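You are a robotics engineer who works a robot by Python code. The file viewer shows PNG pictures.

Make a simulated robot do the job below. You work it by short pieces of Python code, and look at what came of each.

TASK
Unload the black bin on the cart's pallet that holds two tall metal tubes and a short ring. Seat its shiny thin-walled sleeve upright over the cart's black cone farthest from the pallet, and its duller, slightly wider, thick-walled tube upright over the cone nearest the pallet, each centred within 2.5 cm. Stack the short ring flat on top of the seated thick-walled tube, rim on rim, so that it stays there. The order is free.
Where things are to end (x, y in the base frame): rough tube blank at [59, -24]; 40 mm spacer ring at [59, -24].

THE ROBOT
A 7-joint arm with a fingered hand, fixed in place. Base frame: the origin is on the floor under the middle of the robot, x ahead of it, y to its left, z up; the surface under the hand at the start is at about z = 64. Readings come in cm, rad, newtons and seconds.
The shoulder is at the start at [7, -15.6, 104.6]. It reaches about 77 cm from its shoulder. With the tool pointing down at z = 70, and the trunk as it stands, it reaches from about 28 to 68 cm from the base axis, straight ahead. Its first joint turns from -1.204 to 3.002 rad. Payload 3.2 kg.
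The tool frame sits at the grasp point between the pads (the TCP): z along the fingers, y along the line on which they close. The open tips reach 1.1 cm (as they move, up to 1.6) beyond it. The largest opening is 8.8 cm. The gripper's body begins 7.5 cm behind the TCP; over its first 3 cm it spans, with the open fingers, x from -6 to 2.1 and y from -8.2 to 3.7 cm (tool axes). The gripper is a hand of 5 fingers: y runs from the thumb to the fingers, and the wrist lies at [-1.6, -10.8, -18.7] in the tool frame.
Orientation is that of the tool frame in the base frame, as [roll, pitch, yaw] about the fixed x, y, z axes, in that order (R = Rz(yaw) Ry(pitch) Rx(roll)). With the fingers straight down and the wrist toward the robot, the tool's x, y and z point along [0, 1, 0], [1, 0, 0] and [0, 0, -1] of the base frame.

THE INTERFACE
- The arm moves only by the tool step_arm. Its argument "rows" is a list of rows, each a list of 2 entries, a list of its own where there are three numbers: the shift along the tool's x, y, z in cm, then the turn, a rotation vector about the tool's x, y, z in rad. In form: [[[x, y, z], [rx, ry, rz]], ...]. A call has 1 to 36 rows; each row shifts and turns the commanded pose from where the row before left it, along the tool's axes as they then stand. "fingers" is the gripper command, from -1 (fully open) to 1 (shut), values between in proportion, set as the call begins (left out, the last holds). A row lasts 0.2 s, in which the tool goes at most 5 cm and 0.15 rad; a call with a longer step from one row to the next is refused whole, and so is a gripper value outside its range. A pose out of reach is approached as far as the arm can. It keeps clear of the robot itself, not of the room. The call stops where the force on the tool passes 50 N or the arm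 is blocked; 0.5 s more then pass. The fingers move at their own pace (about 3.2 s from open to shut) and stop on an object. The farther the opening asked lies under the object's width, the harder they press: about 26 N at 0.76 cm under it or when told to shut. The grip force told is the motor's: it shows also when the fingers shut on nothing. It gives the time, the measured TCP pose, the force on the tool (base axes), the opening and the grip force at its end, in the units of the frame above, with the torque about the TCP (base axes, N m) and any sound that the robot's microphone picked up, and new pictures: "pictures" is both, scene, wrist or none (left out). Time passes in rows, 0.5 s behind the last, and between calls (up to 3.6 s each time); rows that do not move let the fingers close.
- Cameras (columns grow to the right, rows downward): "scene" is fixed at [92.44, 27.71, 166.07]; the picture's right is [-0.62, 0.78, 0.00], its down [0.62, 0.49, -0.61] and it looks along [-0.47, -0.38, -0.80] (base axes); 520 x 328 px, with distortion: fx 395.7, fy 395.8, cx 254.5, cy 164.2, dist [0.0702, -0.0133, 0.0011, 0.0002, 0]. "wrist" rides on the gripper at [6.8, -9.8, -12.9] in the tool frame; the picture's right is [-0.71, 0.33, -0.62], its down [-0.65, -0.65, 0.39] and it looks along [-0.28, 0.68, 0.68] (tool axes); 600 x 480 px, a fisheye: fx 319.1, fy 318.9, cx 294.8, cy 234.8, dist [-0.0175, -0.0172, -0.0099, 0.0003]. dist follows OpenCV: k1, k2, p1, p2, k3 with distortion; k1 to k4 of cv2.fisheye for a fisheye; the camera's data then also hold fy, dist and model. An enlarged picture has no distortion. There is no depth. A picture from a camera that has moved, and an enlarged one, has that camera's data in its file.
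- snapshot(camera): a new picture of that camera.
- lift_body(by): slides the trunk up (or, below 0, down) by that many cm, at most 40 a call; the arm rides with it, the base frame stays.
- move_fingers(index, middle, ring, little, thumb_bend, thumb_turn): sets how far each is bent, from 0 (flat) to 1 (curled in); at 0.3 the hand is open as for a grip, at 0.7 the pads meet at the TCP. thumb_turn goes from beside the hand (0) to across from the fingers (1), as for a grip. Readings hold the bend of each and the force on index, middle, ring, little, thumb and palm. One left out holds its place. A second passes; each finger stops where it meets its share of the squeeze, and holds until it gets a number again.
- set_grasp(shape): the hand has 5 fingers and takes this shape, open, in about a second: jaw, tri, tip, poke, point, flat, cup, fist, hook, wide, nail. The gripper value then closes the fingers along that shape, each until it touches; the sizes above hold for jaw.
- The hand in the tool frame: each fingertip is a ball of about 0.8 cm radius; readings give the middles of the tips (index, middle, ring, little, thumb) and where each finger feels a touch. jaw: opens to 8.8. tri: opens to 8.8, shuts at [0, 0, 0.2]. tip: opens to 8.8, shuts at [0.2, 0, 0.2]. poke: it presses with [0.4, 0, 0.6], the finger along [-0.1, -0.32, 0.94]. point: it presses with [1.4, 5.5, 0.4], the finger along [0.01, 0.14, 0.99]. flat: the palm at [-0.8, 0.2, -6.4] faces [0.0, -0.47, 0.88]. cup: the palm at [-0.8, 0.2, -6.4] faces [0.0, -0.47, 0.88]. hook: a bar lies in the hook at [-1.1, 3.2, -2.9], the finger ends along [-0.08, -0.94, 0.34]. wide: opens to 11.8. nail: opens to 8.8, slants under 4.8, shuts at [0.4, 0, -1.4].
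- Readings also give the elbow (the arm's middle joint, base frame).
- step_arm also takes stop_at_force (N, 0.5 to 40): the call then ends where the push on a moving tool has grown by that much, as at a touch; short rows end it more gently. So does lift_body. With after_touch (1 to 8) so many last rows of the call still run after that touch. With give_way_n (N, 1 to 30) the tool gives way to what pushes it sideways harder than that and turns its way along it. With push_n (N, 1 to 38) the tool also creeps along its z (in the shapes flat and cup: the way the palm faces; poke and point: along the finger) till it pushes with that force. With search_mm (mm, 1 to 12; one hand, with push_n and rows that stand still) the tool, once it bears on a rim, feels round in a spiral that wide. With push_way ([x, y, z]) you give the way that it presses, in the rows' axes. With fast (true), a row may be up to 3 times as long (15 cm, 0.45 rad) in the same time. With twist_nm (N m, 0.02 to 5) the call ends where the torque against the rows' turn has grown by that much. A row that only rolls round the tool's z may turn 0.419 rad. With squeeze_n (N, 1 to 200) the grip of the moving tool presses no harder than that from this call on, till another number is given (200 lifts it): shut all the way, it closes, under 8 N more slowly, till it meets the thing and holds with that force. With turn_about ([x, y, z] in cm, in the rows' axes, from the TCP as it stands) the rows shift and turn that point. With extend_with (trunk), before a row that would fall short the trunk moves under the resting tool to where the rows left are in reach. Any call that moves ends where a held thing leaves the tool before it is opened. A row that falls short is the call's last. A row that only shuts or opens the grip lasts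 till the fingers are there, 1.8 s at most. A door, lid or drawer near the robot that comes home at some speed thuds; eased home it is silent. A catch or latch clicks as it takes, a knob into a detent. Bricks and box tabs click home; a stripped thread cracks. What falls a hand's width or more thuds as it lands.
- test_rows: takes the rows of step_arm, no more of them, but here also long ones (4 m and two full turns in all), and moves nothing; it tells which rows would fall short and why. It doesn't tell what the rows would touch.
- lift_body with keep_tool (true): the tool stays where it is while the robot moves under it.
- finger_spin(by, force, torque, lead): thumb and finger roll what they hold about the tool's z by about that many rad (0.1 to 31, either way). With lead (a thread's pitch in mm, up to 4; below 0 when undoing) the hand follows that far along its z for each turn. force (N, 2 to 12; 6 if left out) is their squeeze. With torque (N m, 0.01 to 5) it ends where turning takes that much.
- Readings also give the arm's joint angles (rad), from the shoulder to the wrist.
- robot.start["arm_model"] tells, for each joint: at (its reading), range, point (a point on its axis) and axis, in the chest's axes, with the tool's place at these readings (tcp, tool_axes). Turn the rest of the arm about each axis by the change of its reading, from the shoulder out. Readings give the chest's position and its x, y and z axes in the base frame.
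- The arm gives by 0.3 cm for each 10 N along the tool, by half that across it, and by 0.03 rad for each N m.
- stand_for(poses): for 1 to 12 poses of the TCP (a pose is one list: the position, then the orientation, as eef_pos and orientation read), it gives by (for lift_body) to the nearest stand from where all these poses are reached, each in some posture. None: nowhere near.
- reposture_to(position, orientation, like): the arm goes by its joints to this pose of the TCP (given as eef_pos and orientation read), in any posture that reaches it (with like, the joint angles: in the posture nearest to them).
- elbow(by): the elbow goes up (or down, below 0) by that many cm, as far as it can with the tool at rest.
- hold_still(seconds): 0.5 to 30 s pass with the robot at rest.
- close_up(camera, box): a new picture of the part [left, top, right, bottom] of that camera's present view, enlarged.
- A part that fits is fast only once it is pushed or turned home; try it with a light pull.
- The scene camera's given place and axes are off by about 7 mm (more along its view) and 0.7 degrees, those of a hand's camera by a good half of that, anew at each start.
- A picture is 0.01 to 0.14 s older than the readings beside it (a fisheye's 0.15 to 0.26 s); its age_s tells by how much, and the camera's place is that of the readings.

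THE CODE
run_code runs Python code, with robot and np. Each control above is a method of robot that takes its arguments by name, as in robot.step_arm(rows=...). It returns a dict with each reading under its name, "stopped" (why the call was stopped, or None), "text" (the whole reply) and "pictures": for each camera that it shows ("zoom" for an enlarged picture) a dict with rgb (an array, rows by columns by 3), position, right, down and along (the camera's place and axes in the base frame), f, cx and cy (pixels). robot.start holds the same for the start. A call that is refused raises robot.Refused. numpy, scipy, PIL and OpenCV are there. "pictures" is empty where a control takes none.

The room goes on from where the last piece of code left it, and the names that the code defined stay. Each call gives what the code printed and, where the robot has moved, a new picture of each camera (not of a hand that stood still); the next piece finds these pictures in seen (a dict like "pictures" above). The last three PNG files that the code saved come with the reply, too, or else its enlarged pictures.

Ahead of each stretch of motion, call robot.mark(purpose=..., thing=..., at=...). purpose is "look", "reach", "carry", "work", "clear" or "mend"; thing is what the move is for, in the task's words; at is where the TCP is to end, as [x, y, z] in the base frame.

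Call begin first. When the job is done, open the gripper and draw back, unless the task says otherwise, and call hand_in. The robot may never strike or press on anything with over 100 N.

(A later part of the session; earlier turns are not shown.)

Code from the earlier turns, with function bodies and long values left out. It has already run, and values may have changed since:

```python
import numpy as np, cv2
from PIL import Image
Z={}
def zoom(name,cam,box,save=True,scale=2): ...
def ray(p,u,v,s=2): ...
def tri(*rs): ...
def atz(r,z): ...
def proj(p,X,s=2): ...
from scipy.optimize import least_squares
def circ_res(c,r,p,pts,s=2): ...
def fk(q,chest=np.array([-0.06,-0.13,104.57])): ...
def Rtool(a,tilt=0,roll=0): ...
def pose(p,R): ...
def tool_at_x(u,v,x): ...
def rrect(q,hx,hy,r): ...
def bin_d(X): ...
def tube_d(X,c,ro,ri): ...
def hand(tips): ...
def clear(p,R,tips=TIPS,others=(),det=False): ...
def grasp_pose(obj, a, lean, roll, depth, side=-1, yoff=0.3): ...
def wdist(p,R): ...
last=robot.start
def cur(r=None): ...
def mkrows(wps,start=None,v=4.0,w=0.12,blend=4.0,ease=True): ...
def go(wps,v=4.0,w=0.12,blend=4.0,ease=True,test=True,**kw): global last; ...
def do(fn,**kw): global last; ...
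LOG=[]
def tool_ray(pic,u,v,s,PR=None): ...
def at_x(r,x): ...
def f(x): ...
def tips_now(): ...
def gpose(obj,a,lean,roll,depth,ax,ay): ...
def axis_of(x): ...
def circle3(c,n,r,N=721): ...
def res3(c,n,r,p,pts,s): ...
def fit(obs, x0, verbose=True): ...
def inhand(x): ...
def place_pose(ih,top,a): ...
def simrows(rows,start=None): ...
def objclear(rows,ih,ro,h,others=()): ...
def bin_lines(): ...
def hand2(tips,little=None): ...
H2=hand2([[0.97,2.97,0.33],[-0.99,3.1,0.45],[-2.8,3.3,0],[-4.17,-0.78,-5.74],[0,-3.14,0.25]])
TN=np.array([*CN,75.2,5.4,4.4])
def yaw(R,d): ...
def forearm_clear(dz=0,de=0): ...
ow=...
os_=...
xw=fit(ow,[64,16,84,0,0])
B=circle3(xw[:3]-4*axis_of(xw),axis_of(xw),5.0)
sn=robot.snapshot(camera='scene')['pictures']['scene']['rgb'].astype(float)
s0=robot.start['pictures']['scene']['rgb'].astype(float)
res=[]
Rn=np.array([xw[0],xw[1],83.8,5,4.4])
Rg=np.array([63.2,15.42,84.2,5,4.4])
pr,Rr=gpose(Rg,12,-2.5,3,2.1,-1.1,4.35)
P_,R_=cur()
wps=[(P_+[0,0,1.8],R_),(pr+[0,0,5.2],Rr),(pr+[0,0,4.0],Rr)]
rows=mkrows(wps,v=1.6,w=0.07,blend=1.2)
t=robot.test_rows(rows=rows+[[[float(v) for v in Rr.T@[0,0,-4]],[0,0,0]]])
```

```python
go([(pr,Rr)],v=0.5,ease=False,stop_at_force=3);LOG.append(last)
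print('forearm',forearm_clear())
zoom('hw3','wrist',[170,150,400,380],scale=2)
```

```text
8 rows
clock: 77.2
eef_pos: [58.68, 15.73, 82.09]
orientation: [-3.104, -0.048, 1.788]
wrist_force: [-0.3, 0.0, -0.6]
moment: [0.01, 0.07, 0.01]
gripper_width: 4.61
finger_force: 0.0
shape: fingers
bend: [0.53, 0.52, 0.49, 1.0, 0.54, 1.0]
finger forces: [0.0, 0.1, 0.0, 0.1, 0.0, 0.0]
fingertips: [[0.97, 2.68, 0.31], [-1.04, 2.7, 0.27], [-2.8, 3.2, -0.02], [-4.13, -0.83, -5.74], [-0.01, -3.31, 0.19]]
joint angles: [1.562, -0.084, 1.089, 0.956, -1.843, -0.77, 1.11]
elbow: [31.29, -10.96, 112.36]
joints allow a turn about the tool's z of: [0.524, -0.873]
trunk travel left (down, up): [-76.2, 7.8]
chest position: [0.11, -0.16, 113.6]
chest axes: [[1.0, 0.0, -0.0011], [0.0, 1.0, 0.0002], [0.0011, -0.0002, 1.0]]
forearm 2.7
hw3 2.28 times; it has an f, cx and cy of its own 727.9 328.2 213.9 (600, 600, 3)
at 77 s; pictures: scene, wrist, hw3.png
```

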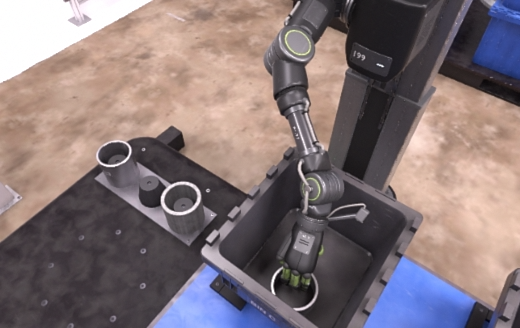

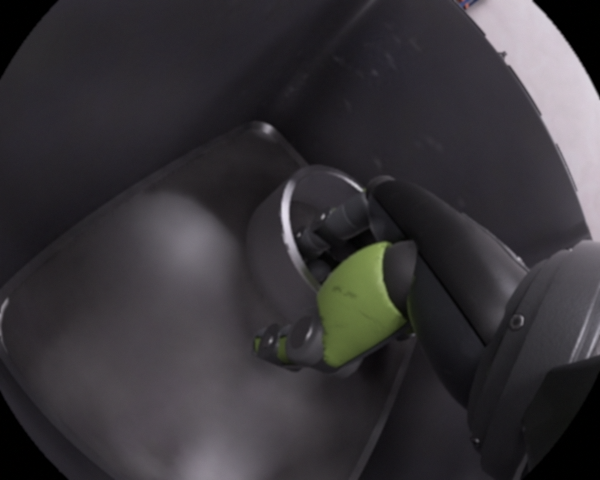

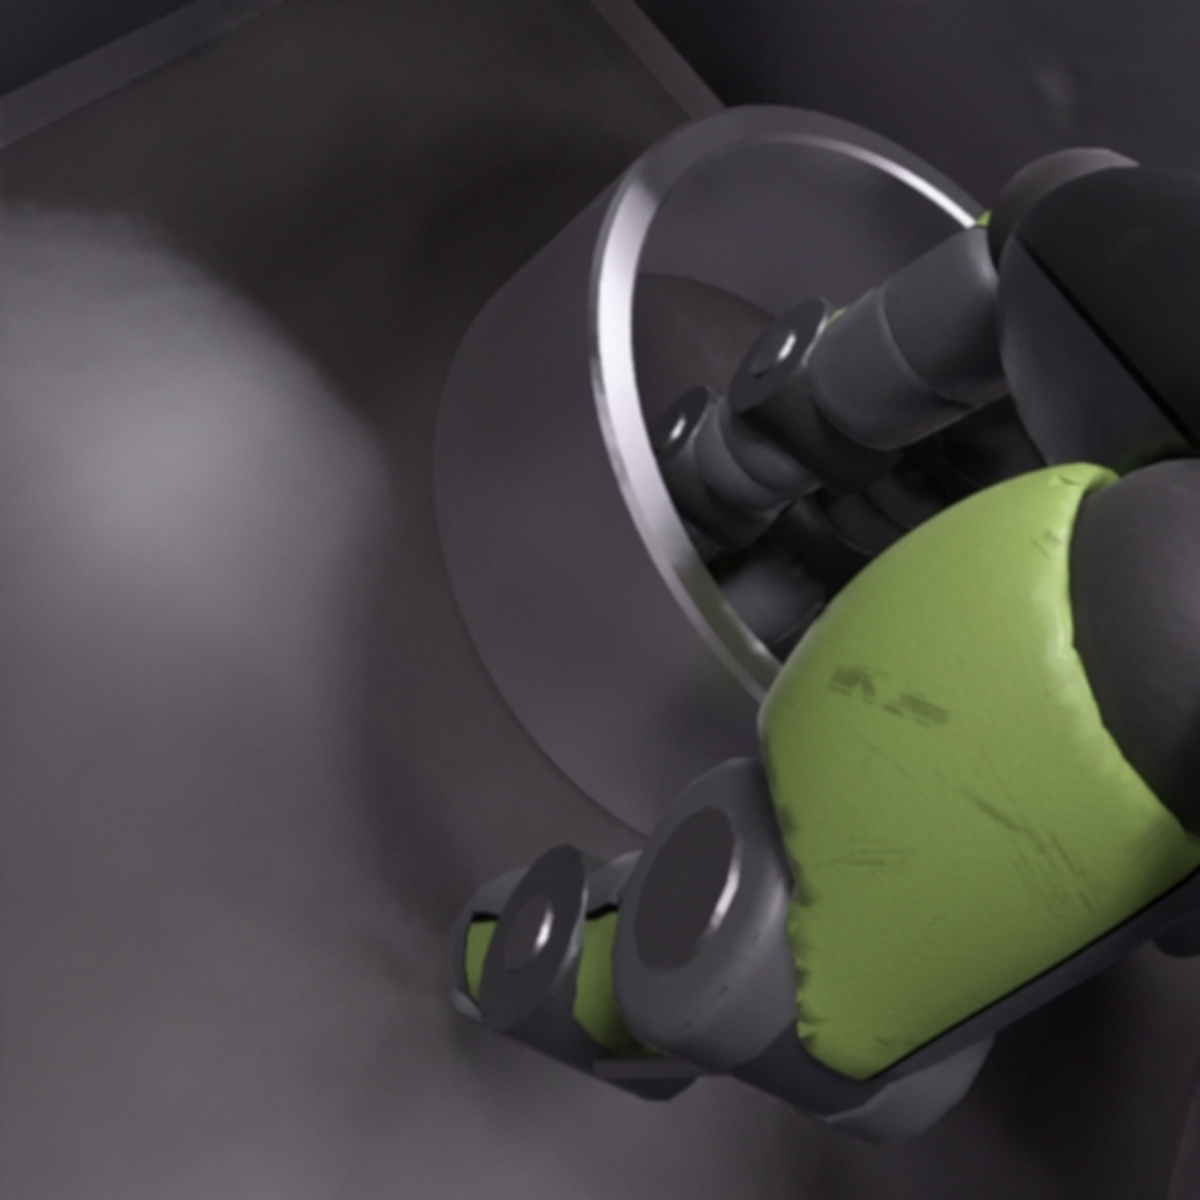

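```python
do('move_fingers',index=0.77,middle=0.77,ring=0.77,thumb_bend=0.77);LOG.append(last)
if last['finger forces'][4]>10 and 0.3<last['gripper_width']<1.0:
    robot.mark(purpose='carry',thing='short ring',at=[55.3,-22.2,77.5])
    P_,R_=cur()
    rows=mkrows([(P_+[0,0,5],R_)],v=1.2)+[[[0,0,0],[0,0,0]]]*2
    do('step_arm',rows=rows);LOG.append(last)
zoom('hv3','scene',[245,225,345,320],scale=3)
zoom('hw3','wrist',[190,140,420,380],scale=2)
```

```text
clock: 78.4
eef_pos: [58.63, 15.73, 82.15]
orientation: [-3.1, -0.05, 1.789]
wrist_force: [-1.3, 0.2, -0.2]
mean force: [-0.01, 0.12, 0.09]
moment: [0.06, -0.02, 0.04]
gripper_width: 0.62
finger_force: 22.5
shape: fingers
bend: [0.71, 0.75, 0.74, 1.0, 0.69, 0.97]
finger forces: [13.4, 5.4, 4.7, 0.1, 21.7, 0.0]
fingertips: [[1.0, 0.81, 0.15], [-1.12, 0.0, -0.5], [-2.74, 0.1, -0.7], [-4.13, -0.83, -5.74], [0.57, -1.36, 0.41]]
touch: [[1.2, 0.41, 0.12], [-0.88, -0.6, -0.26], [-3.01, -0.36, -0.72], -, [0.47, -0.68, 0.28]]
joint angles: [1.562, -0.084, 1.089, 0.956, -1.841, -0.768, 1.108]
elbow: [31.29, -10.96, 112.36]
trunk travel left (down, up): [-76.2, 7.8]
chest position: [0.13, -0.15, 113.6]
chest axes: [[1.0, 0.0, -0.0012], [0.0, 1.0, 0.0001], [0.0012, -0.0001, 1.0]]
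clock: 80.3
eef_pos: [58.64, 15.62, 87.26]
orientation: [-3.096, -0.054, 1.785]
wrist_force: [-0.6, -0.4, -2.7]
mean force: [-0.03, -0.06, -2.18]
moment: [0.02, 0.03, 0.01]
gripper_width: 0.69
finger_force: 23.5
shape: fingers
bend: [0.7, 0.77, 0.77, 1.0, 0.69, 0.94]
finger forces: [14.1, 6.3, 4.0, 0.0, 22.9, 0.0]
fingertips: [[1.01, 0.85, 0.13], [-1.12, -0.31, -0.75], [-2.82, -0.45, -0.97], [-4.13, -0.83, -5.74], [0.84, -1.33, 0.44]]
touch: [[1.33, 0.52, 0.05], [-0.64, -0.8, -0.35], [-2.88, -0.86, -1.0], -, [0.66, -0.74, 0.37]]
joint angles: [1.662, -0.031, 1.159, 1.051, -1.798, -0.857, 1.084]
elbow: [31.79, -12.15, 114.44]
joints allow a turn about the tool's z of: [0.524, -1.047]
trunk travel left (down, up): [-76.2, 7.8]
chest position: [0.15, -0.15, 113.6]
chest axes: [[1.0, 0.0, -0.0014], [0.0, 1.0, 0.0002], [0.0014, -0.0002, 1.0]]
hv3 3.50 times; it has an f, cx and cy of its own 1385.1 119.0 -211.6 (327, 520, 3)
hw3 2.21 times; it has an f, cx and cy of its own 704.2 271.0 229.5 (600, 600, 3)
at 80 s; pictures: scene, wrist, hv3.png, hw3.png
```

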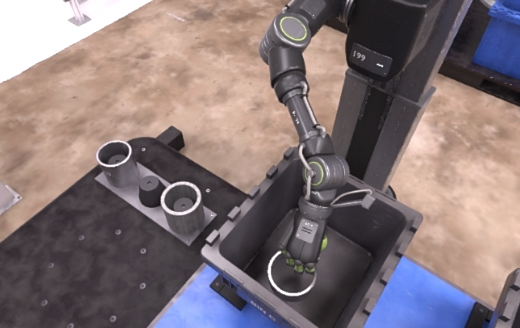

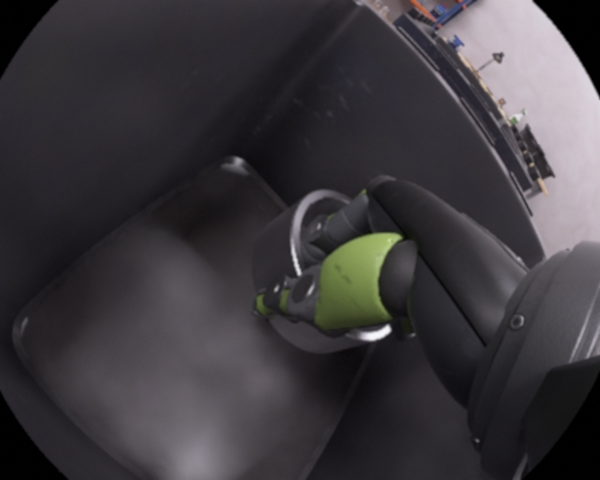

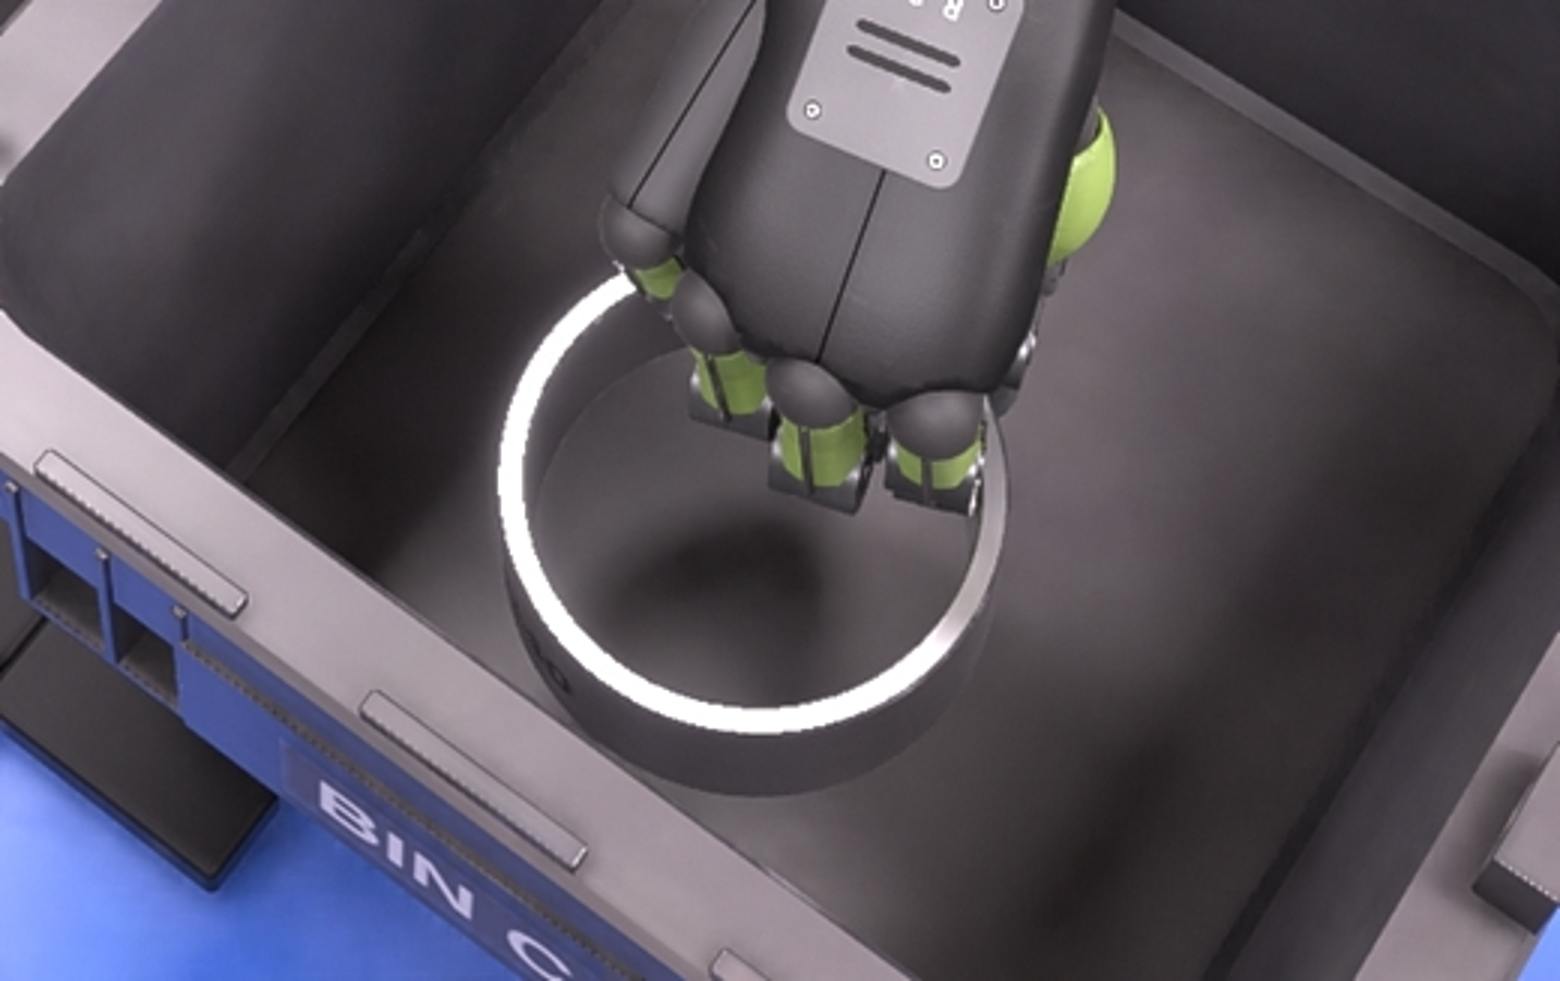

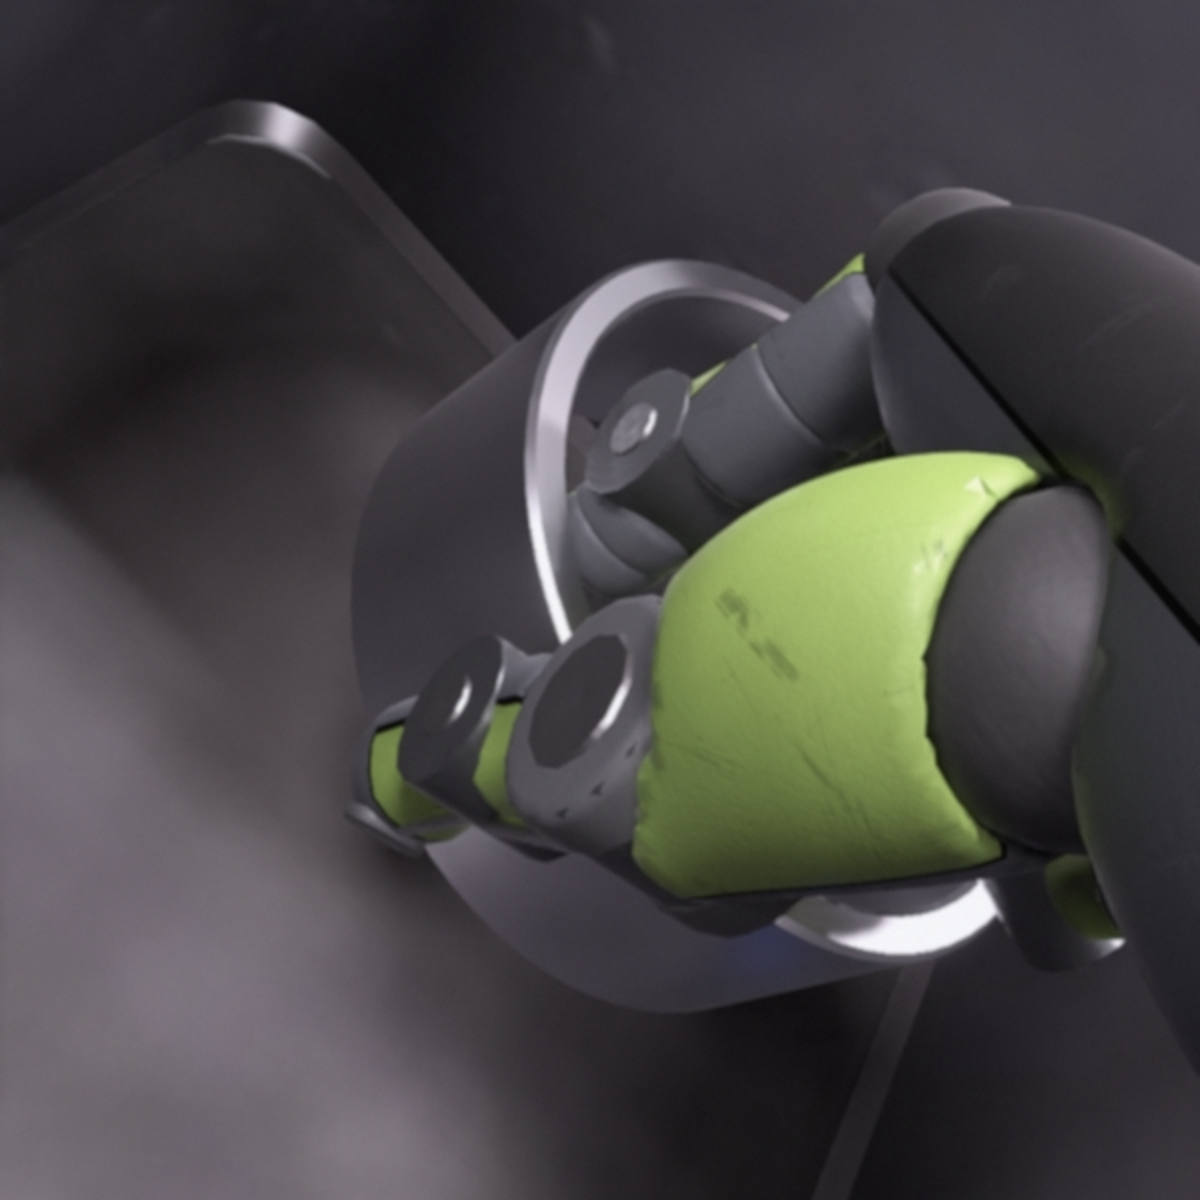

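```python
ow=[('hw3',2,5.0,0,[(670,259),(615,275),(565,320),(533,390),(524,470),(533,560),(558,635),(730,267),(795,298),(785,925),(840,948),(910,958),(965,945),(995,920)]),
('hw3',2,4.4,0,[(690,297),(640,307),(595,348),(570,415),(568,490),(745,307),(850,908),(900,915),(950,905)]),
('hw3',2,5.0,4,[(385,465),(358,530),(351,605),(362,700),(445,875),(500,940),(570,990),(660,1013)])]
os_=[('hv3',3,5.0,0,[(620,273),(550,330),(507,410),(499,490),(525,590),(590,675),(680,725),(770,734),(870,710),(950,648),(1000,560),(1009,480)]),
('hv3',3,4.4,0,[(630,297),(570,345),(532,415),(524,490),(548,578),(607,655),(690,701),(770,708),(858,687),(930,632),(973,555)]),
('hv3',3,5.0,4,[(620,755),(690,788),(760,796),(840,783)]),('hv3',3,4.4,4,[(680,350),(610,385),(560,440)])]
xw=fit(ow,[62.5,14,88.5,0,0]);xs=fit(os_,xw);xb=fit(ow+os_,xw)
for x in (xw,xs,xb): print(inhand(x),'bottom',x[:3]-4*axis_of(x))
ihR=inhand(xw)
CT=np.array([59.55,-23.88])
w1=place_pose(ihR,[62.0,13.0,108.5],12)
w2=place_pose(ihR,[59.8,-22,108],8)
w3=place_pose(ihR,[*CT,82.2],8)
rows=mkrows([w1,w2,w3],v=3.4,w=0.08,blend=6)
print(len(rows),w3[0]);print(objclear(rows,ihR,5.0,4,[TN]));print(np.array([clear(p,R,H2)[0] for p,R in simrows(rows)]))
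t=robot.test_rows(rows=rows+[[[float(v) for v in w3[1].T@[0,0,-3.5]],[0,0,0]]]);print(t['text'])
if 'every row is in reach' in t['text'] and objclear(rows,ihR,5.0,4,[TN]).min()>1.5:
    robot.mark(purpose='carry',thing='short ring',at=[float(v) for v in w3[0]-[0,0,3]])
    do('step_arm',rows=rows);LOG.append(last)
    zoom('hv3','scene',[135,145,230,240],scale=3)
    zoom('hw3','wrist',[170,160,420,410],scale=2)
```

```text
top [62.64 14.19 88.41] tilt deg (toward x,y) [ 4.05 -0.34] rms 0.037
top [62.59 13.85 88.16] tilt deg (toward x,y) [ 4.71 -0.93] rms 0.052
top [62.67 14.05 88.42] tilt deg (toward x,y) [3.35 0.86] rms 0.122
(array([-2.18,  3.54, -1.43]), array([ 0.03,  0.02, -1.  ])) bottom [62.35 14.22 84.42]
(array([-2.52,  3.44, -1.2 ]), array([ 0.02,  0.03, -1.  ])) bottom [62.26 13.92 84.18]
(array([-2.33,  3.54, -1.45]), array([ 0.06,  0.01, -1.  ])) bottom [62.44 13.99 84.43]
26 [ 55.77 -22.16  80.76]
[ 3.02  3.25  3.58  3.92  4.24  5.52  6.94  6.14  5.4   5.35  5.3   5.25
  5.52  7.31  9.95 12.78 14.83 16.05 16.67 16.91 16.49 13.16  9.83  6.5
  4.17  3.  ]
[ 5.22  6.99  7.96  8.34  8.95 10.36 11.19 10.09  8.32  7.17  6.65  6.79
  7.61  9.5  12.   14.68 16.55 17.53 17.81 17.41 15.64 14.37 13.73 13.78
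 13.95 14.03]
every row is in reach
fingertips at the last pose, as now bent (base frame): [[56.6, -21.1, 77.2], [55.7, -23.4, 78.0], [55.8, -25.1, 78.2], [55.5, -26.6, 82.8], [54.4, -21.5, 76.8]]
clock: 86.5
eef_pos: [56.01, -22.11, 80.75]
orientation: [3.12, -0.032, 1.713]
wrist_force: [0.0, 0.0, -1.6]
moment: [0.04, 0.1, -0.03]
gripper_width: 0.69
finger_force: 23.0
shape: fingers
bend: [0.7, 0.77, 0.77, 1.0, 0.69, 0.94]
finger forces: [14.4, 6.3, 3.7, 0.0, 22.8, 0.1]
fingertips: [[1.05, 0.77, 0.12], [-1.12, -0.31, -0.75], [-2.82, -0.45, -0.97], [-4.13, -0.83, -5.74], [0.84, -1.33, 0.44]]
touch: [[1.38, 0.48, 0.12], [-0.66, -0.95, -0.26], [-2.87, -1.01, -1.11], -, [0.67, -0.81, 0.4]]
joint angles: [1.634, 1.108, 1.042, 1.637, -2.026, -0.499, 0.723]
elbow: [20.44, -36.54, 112.96]
joints allow a turn about the tool's z of: [2.269, 0.0]
trunk travel left (down, up): [-76.2, 7.8]
chest position: [0.09, -0.29, 113.72]
chest axes: [[1.0, 0.0, -0.0011], [0.0, 1.0, 0.0017], [0.0011, -0.0017, 1.0]]
hv3 3.46 times; it has an f, cx and cy of its own 1367.4 507.3 66.3 (327, 520, 3)
hw3 1.99 times; it has an f, cx and cy of its own 634.7 299.2 169.8 (600, 600, 3)
at 87 s; pictures: scene, wrist, hv3.png, hw3.png
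```

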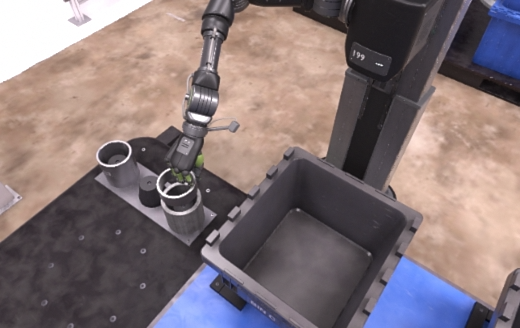

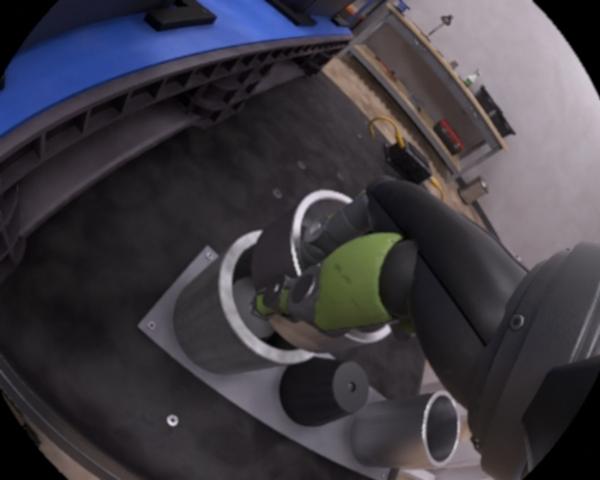

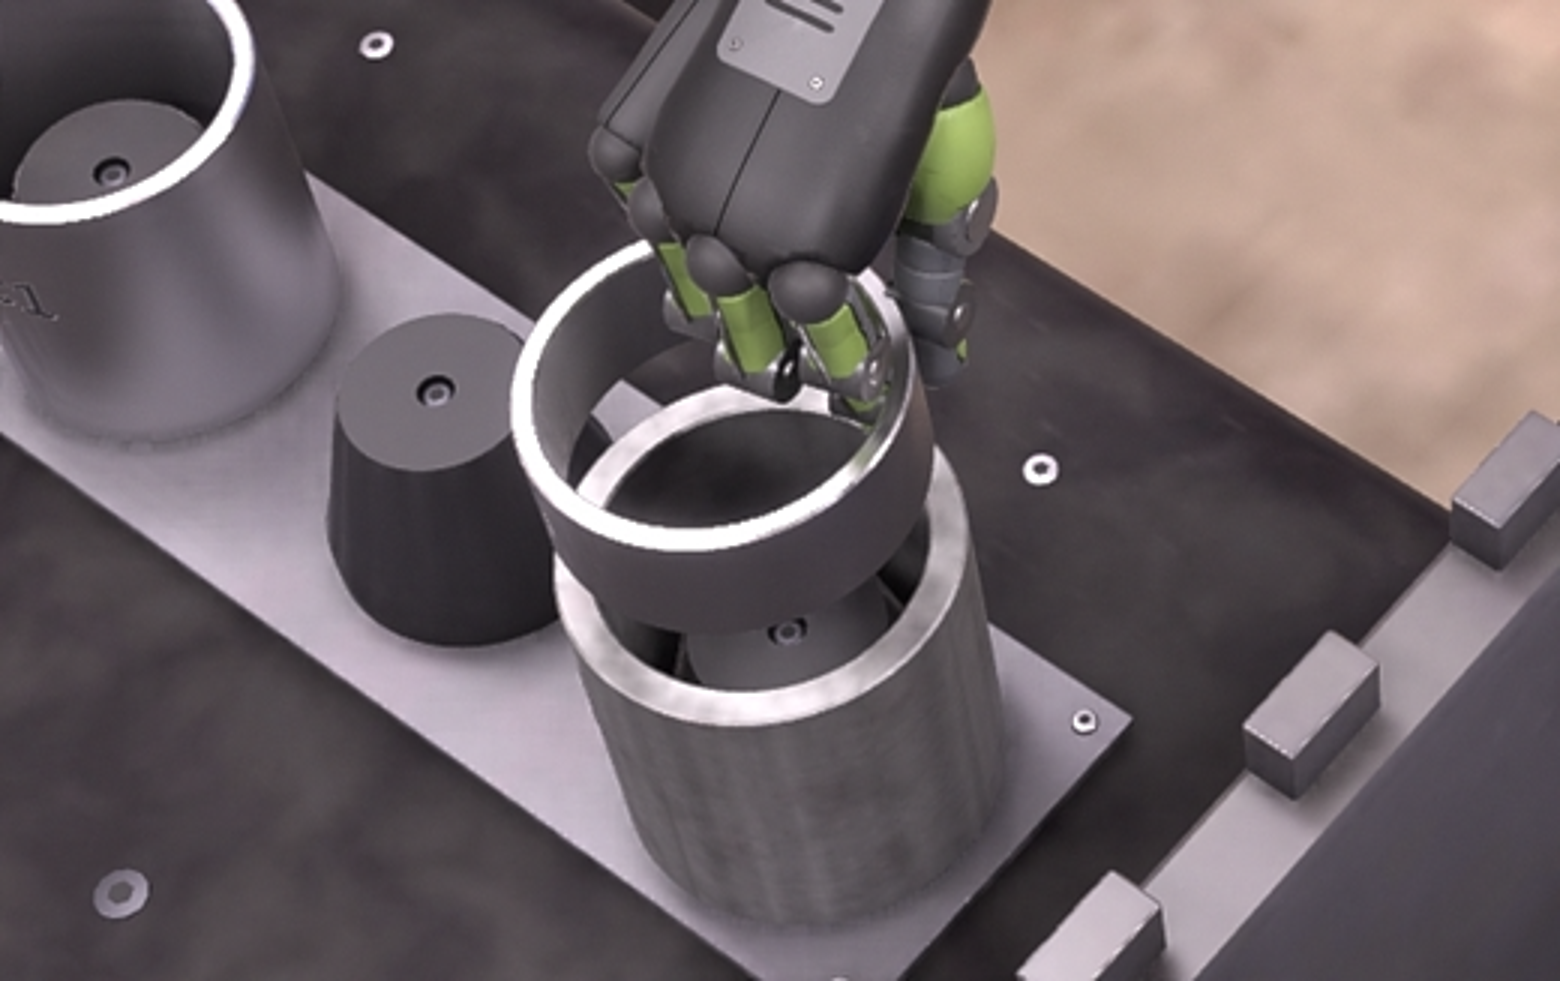

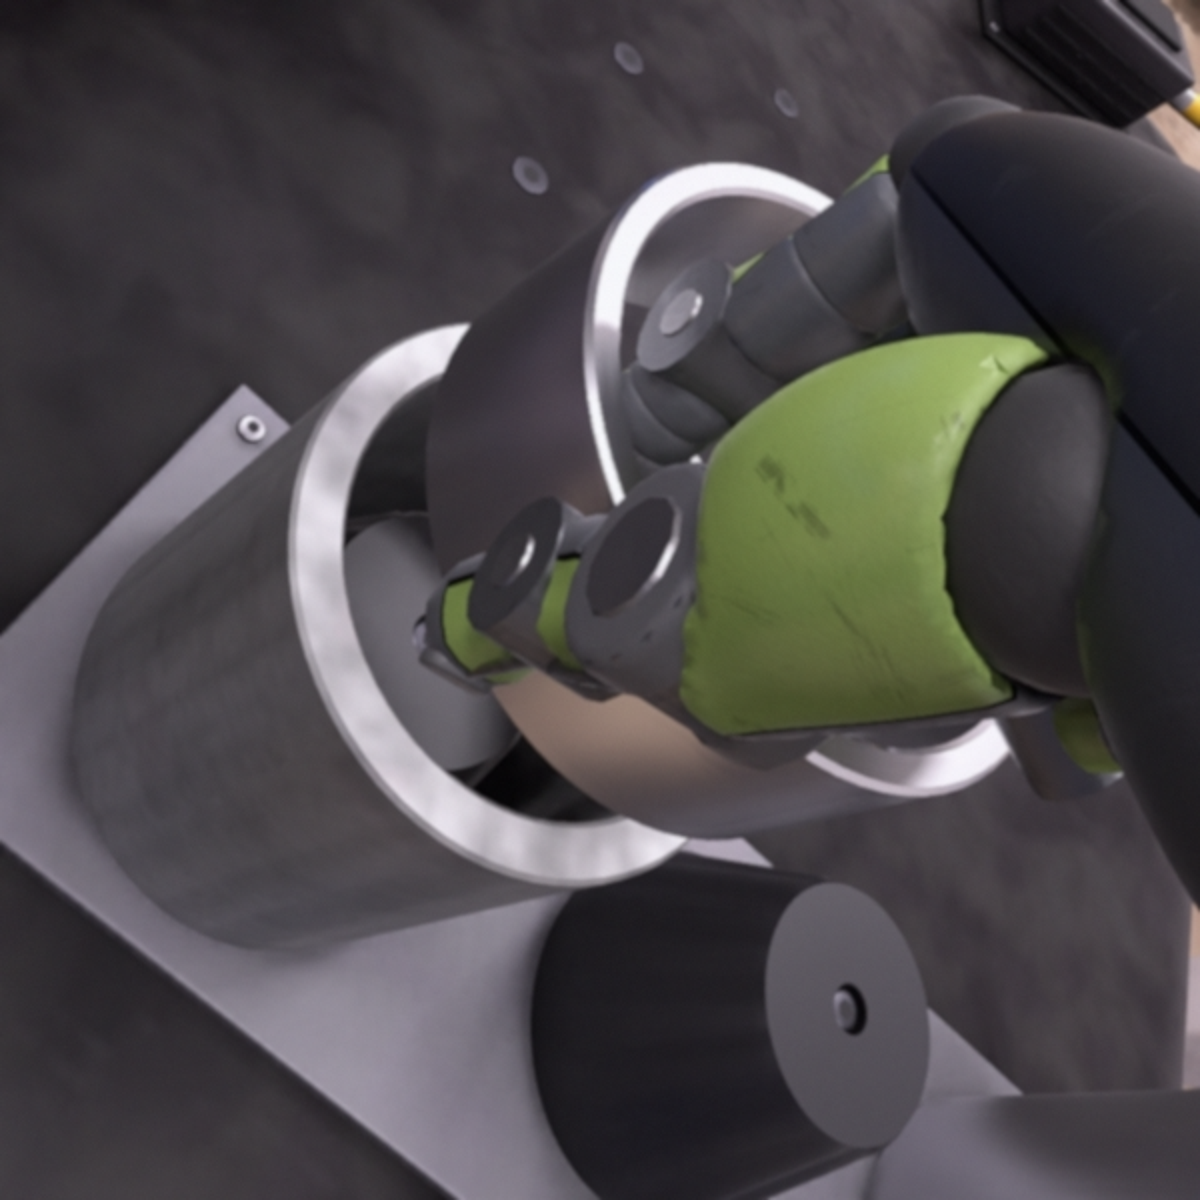

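```python
rw=[('hw3',2,5.0,0,[(720,162),(665,176),(620,215),(592,280),(583,350),(590,425),(612,500),(780,172),(830,198),(812,765),(865,789),(925,797),(975,784),(1005,760)]),
('hw3',2,4.4,0,[(735,196),(690,205),(648,243),(625,300),(790,205)]),
('hw3',2,5.0,4,[(455,350),(433,410),(426,470),(436,555),(505,715),(555,772),(620,816),(710,839)])]
rs=[('hv3',3,5.0,0,[(640,242),(575,278),(528,335),(510,405),(530,475),(590,528),(680,551),(770,538),(850,495),(902,430),(916,365)]),
('hv3',3,4.4,0,[(650,260),(590,293),(548,345),(532,405),(550,465),(605,510),(685,528),(765,517),(835,478)]),
('hv3',3,5.0,4,[(600,598),(660,626),(720,633),(800,618),(870,577),(915,520)])]
tw=[('hw3',2,5.4,0,[(460,323),(395,345),(335,400),(298,480),(289,570),(310,675),(365,775),(450,852),(560,887),(640,876)]),
('hw3',2,4.4,0,[(430,381),(380,425),(350,490),(344,570),(365,660),(420,745),(490,800),(570,822)]),
('hw3',2,5.4,11,[(90,635),(73,720),(88,810),(140,890),(210,937)])]
ts=[('hv3',3,5.4,0,[(715,386),(650,417),(595,462),(555,570),(580,655),(650,712),(740,728),(850,703),(930,635),(967,545),(955,475)]),
('hv3',3,4.4,0,[(790,408),(710,421),(640,462),(595,610),(650,668),(745,692),(835,670),(900,618),(930,540)])]
def fitflat(obs,x0):
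    q=least_squares(lambda x:np.concatenate([res3(x[:3]-[0,0,d],np.array([0,0,1.]),r_,Z[p],pts,s) for p,s,r_,d,pts in obs]),x0,loss='soft_l1',f_scale=.05);return q.x
for nm,a,b in [('wrist',rw,tw),('scene',rs,ts),('both',rw+rs,tw+ts)]:
    x=fit(a,[*CT,82.2,0,0]);y=fitflat(b,[*CT,75.2]);print(nm,'tube',y,'ring bottom - tube top',x[:3]-4*axis_of(x)-y)
```

```text
top [ 59.7  -23.92  82.28] tilt deg (toward x,y) [-0.74 -0.49] rms 0.017
wrist tube [ 59.81 -23.65  74.84] ring bottom - tube top [-0.06 -0.23  3.45]
top [ 59.05 -24.71  81.55] tilt deg (toward x,y) [0.25 0.71] rms 0.052
scene tube [ 59.52 -23.87  75.22] ring bottom - tube top [-0.49 -0.89  2.33]
top [ 59.46 -23.92  82.65] tilt deg (toward x,y) [-1.49  0.96] rms 0.114
both tube [ 59.57 -23.67  75.44] ring bottom - tube top [-0.01 -0.32  3.21]
at 87 s; pictures: none, as the robot has not moved
```

```python
P_,R_=cur()
d=np.array([0.05,0.28,0])
robot.mark(purpose='carry',thing='short ring',at=[float(v) for v in P_+d+[0,0,-3.3]])
go([(P_+d+[0,0,-1.5],R_),(P_+d+[0,0,-3.9],R_)],v=0.3,blend=0.6,ease=False,stop_at_force=4);LOG.append(last)
zoom('hv3','scene',[140,165,225,245],scale=3)
zoom('hw3','wrist',[170,160,420,410],scale=2)
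```

```text
14 rows
clock: 90.0
eef_pos: [55.88, -22.06, 77.48]
orientation: [3.118, -0.03, 1.713]
wrist_force: [0.1, 0.2, -0.2]
moment: [-0.09, 0.07, -0.01]
gripper_width: 0.69
finger_force: 24.9
shape: fingers
bend: [0.7, 0.77, 0.77, 1.0, 0.69, 0.94]
finger forces: [14.6, 6.9, 4.0, 0.0, 23.9, 0.0]
fingertips: [[1.05, 0.77, 0.12], [-1.12, -0.31, -0.75], [-2.81, -0.5, -0.96], [-4.13, -0.83, -5.74], [0.84, -1.33, 0.44]]
touch: [[1.29, 0.57, 0.14], [-0.77, -0.93, -0.35], [-2.88, -1.07, -1.0], -, [0.71, -0.83, 0.46]]
joint angles: [1.552, 1.049, 1.028, 1.569, -2.124, -0.426, 0.824]
elbow: [21.68, -36.04, 111.99]
joints allow a turn about the tool's z of: [2.094, 0.0]
trunk travel left (down, up): [-76.2, 7.8]
chest position: [0.06, -0.26, 113.72]
chest axes: [[1.0, 0.0, -0.0007], [0.0, 1.0, 0.0014], [0.0007, -0.0014, 1.0]]
stopped in row 14: the force on the tool changed by as much as was asked; the commanded pose now lies on the row's line, as far along as the tool got
hv3 4.11 times; it has an f, cx and cy of its own 1625.2 554.2 -3.1 (327, 520, 3)
hw3 1.99 times; it has an f, cx and cy of its own 634.7 299.2 169.8 (600, 600, 3)
at 90 s; pictures: scene, wrist, hv3.png, hw3.png
```

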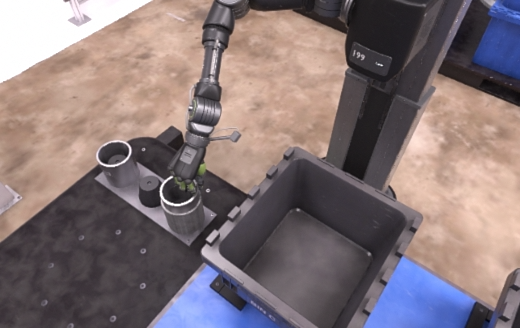

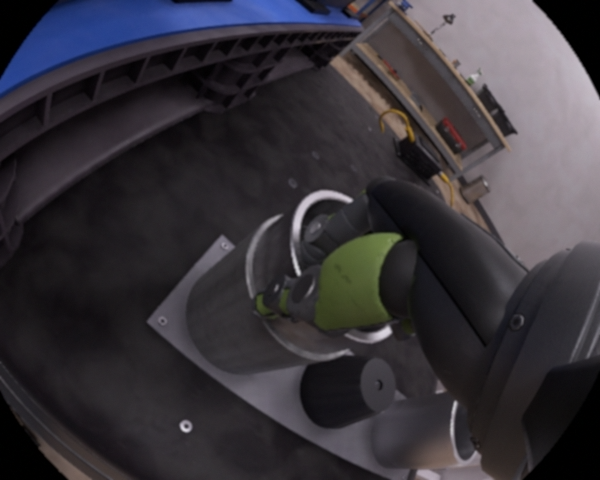

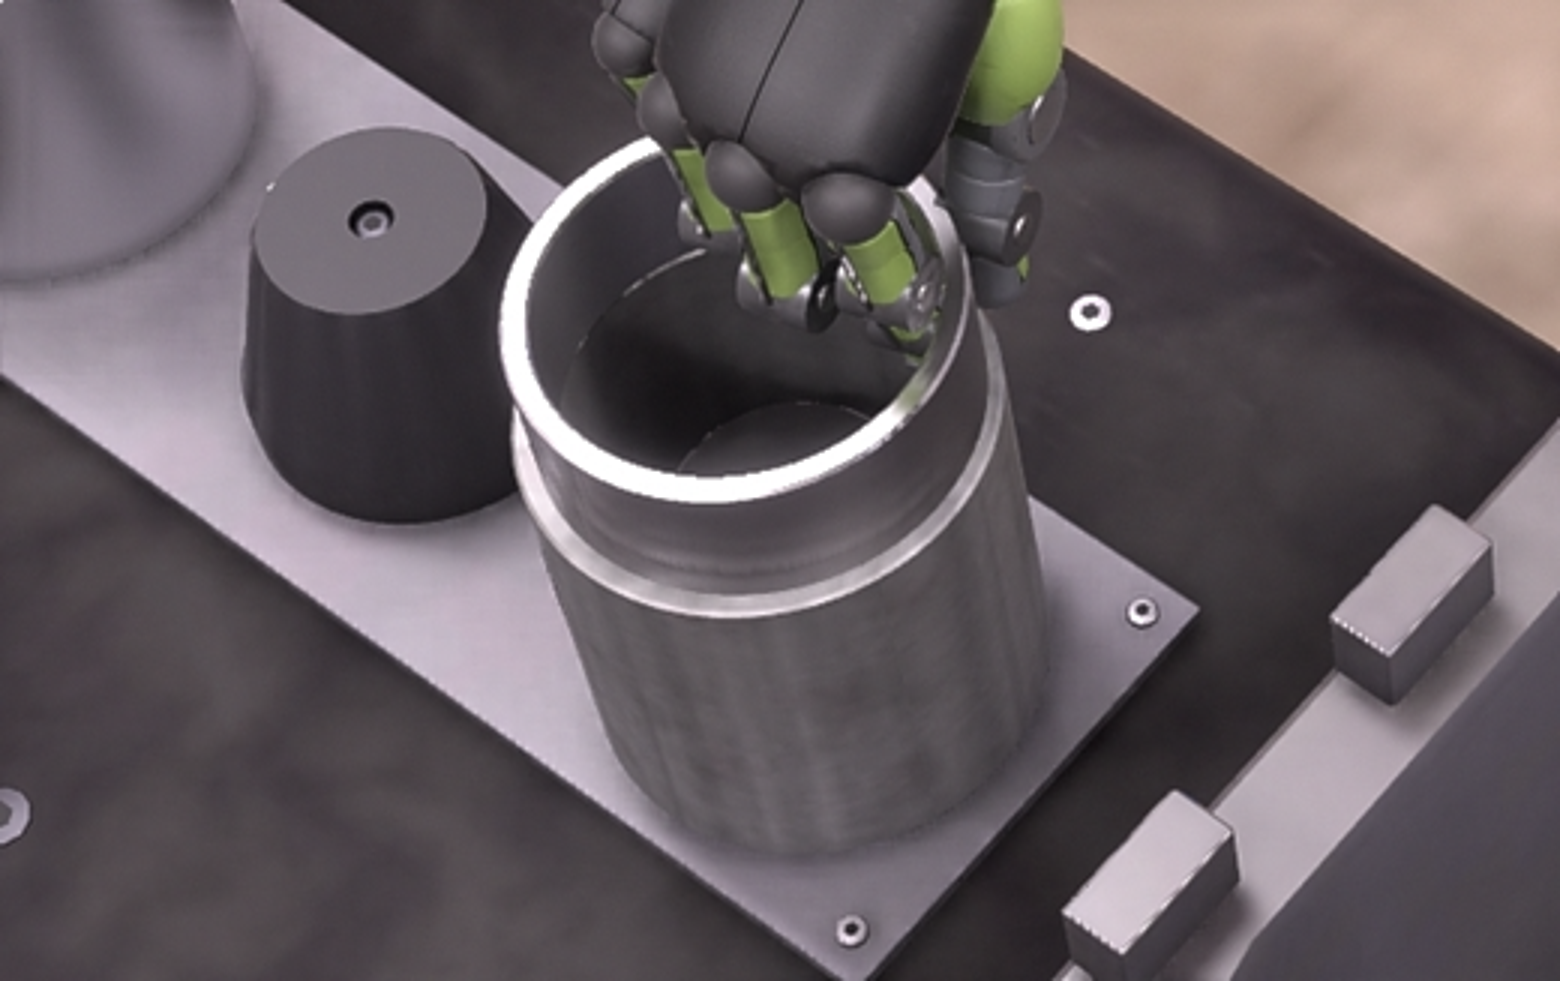

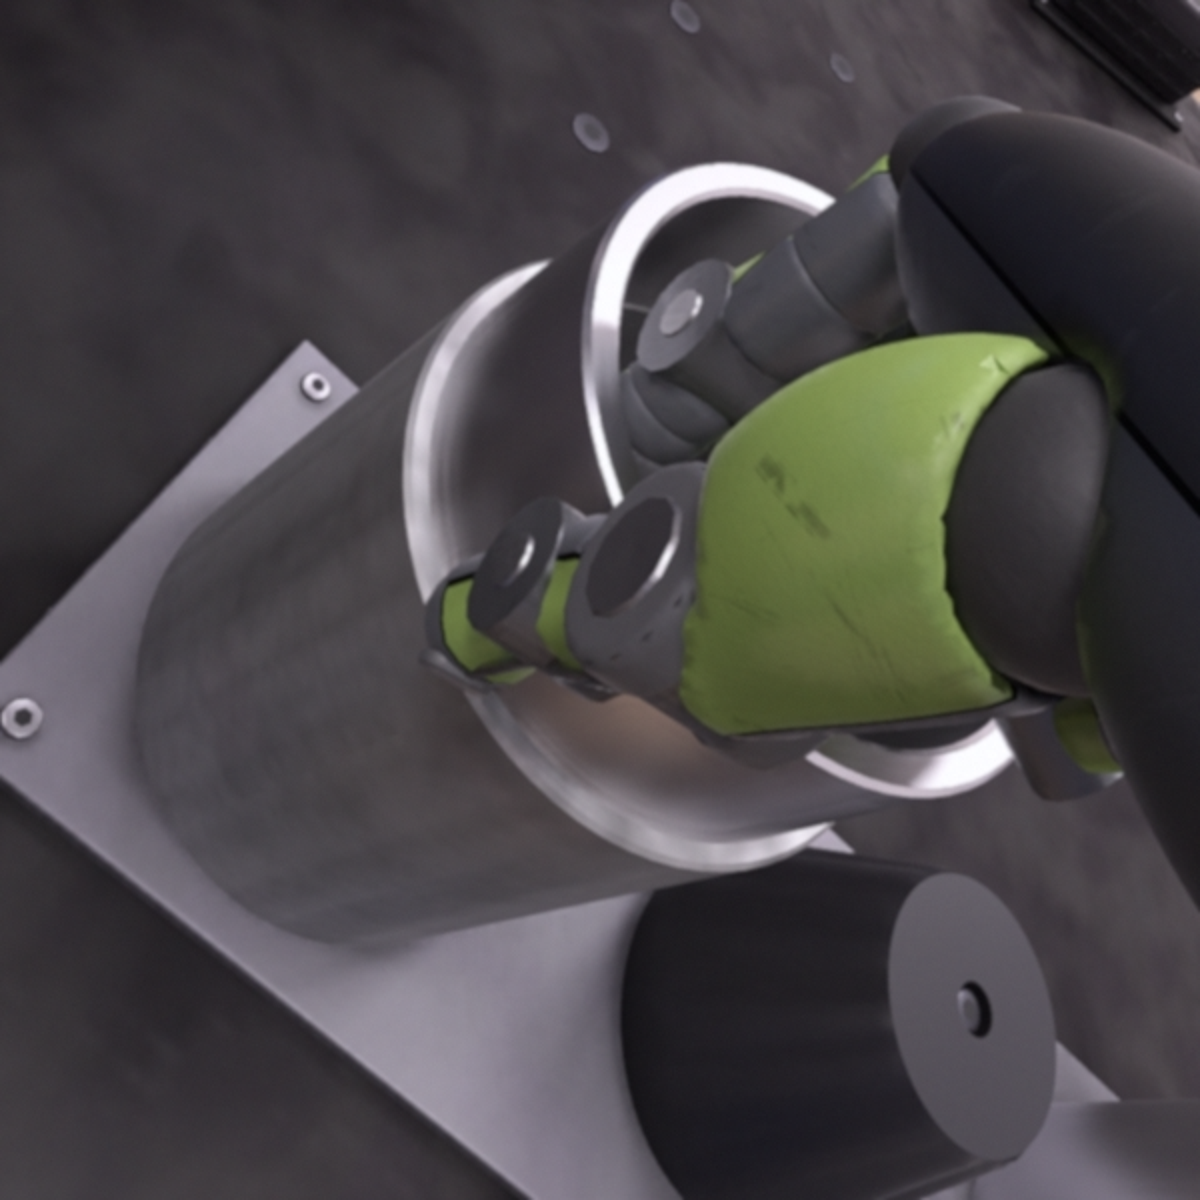

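```python
P_,R_=cur()
Z['pre']=Z['hv3']
robot.mark(purpose='clear',thing='short ring',at=[49,-25,93])
do('move_fingers',index=0.52,middle=0.55,ring=0.55,thumb_bend=0.46);LOG.append(last)
zoom('hv3','scene',[140,165,225,245],scale=3)
zoom('hw3','wrist',[170,160,420,410],scale=2)
```

```text
clock: 91.2
eef_pos: [55.86, -22.1, 77.43]
orientation: [3.117, -0.03, 1.713]
wrist_force: [-0.1, -0.4, 0.8]
mean force: [-0.43, 0.26, -0.05]
moment: [-0.01, 0.02, -0.06]
gripper_width: 4.63
finger_force: 0.0
shape: fingers
bend: [0.53, 0.55, 0.55, 1.0, 0.51, 1.0]
finger forces: [0.0, 0.0, 0.1, 0.1, 0.0, 0.0]
fingertips: [[0.79, 2.6, 0.29], [-0.91, 2.35, 0.41], [-2.62, 2.32, -0.09], [-4.13, -0.83, -5.74], [-0.01, -3.54, 0.16]]
joint angles: [1.55, 1.049, 1.028, 1.569, -2.128, -0.422, 0.826]
elbow: [21.37, -35.91, 111.8]
trunk travel left (down, up): [-76.2, 7.8]
chest position: [0.06, -0.28, 113.72]
chest axes: [[1.0, 0.0, -0.0008], [0.0, 1.0, 0.0016], [0.0008, -0.0016, 1.0]]
hv3 4.11 times; it has an f, cx and cy of its own 1625.2 554.2 -3.1 (327, 520, 3)
hw3 1.99 times; it has an f, cx and cy of its own 634.7 299.2 169.8 (600, 600, 3)
at 91 s; pictures: scene, wrist, hv3.png, hw3.png
```

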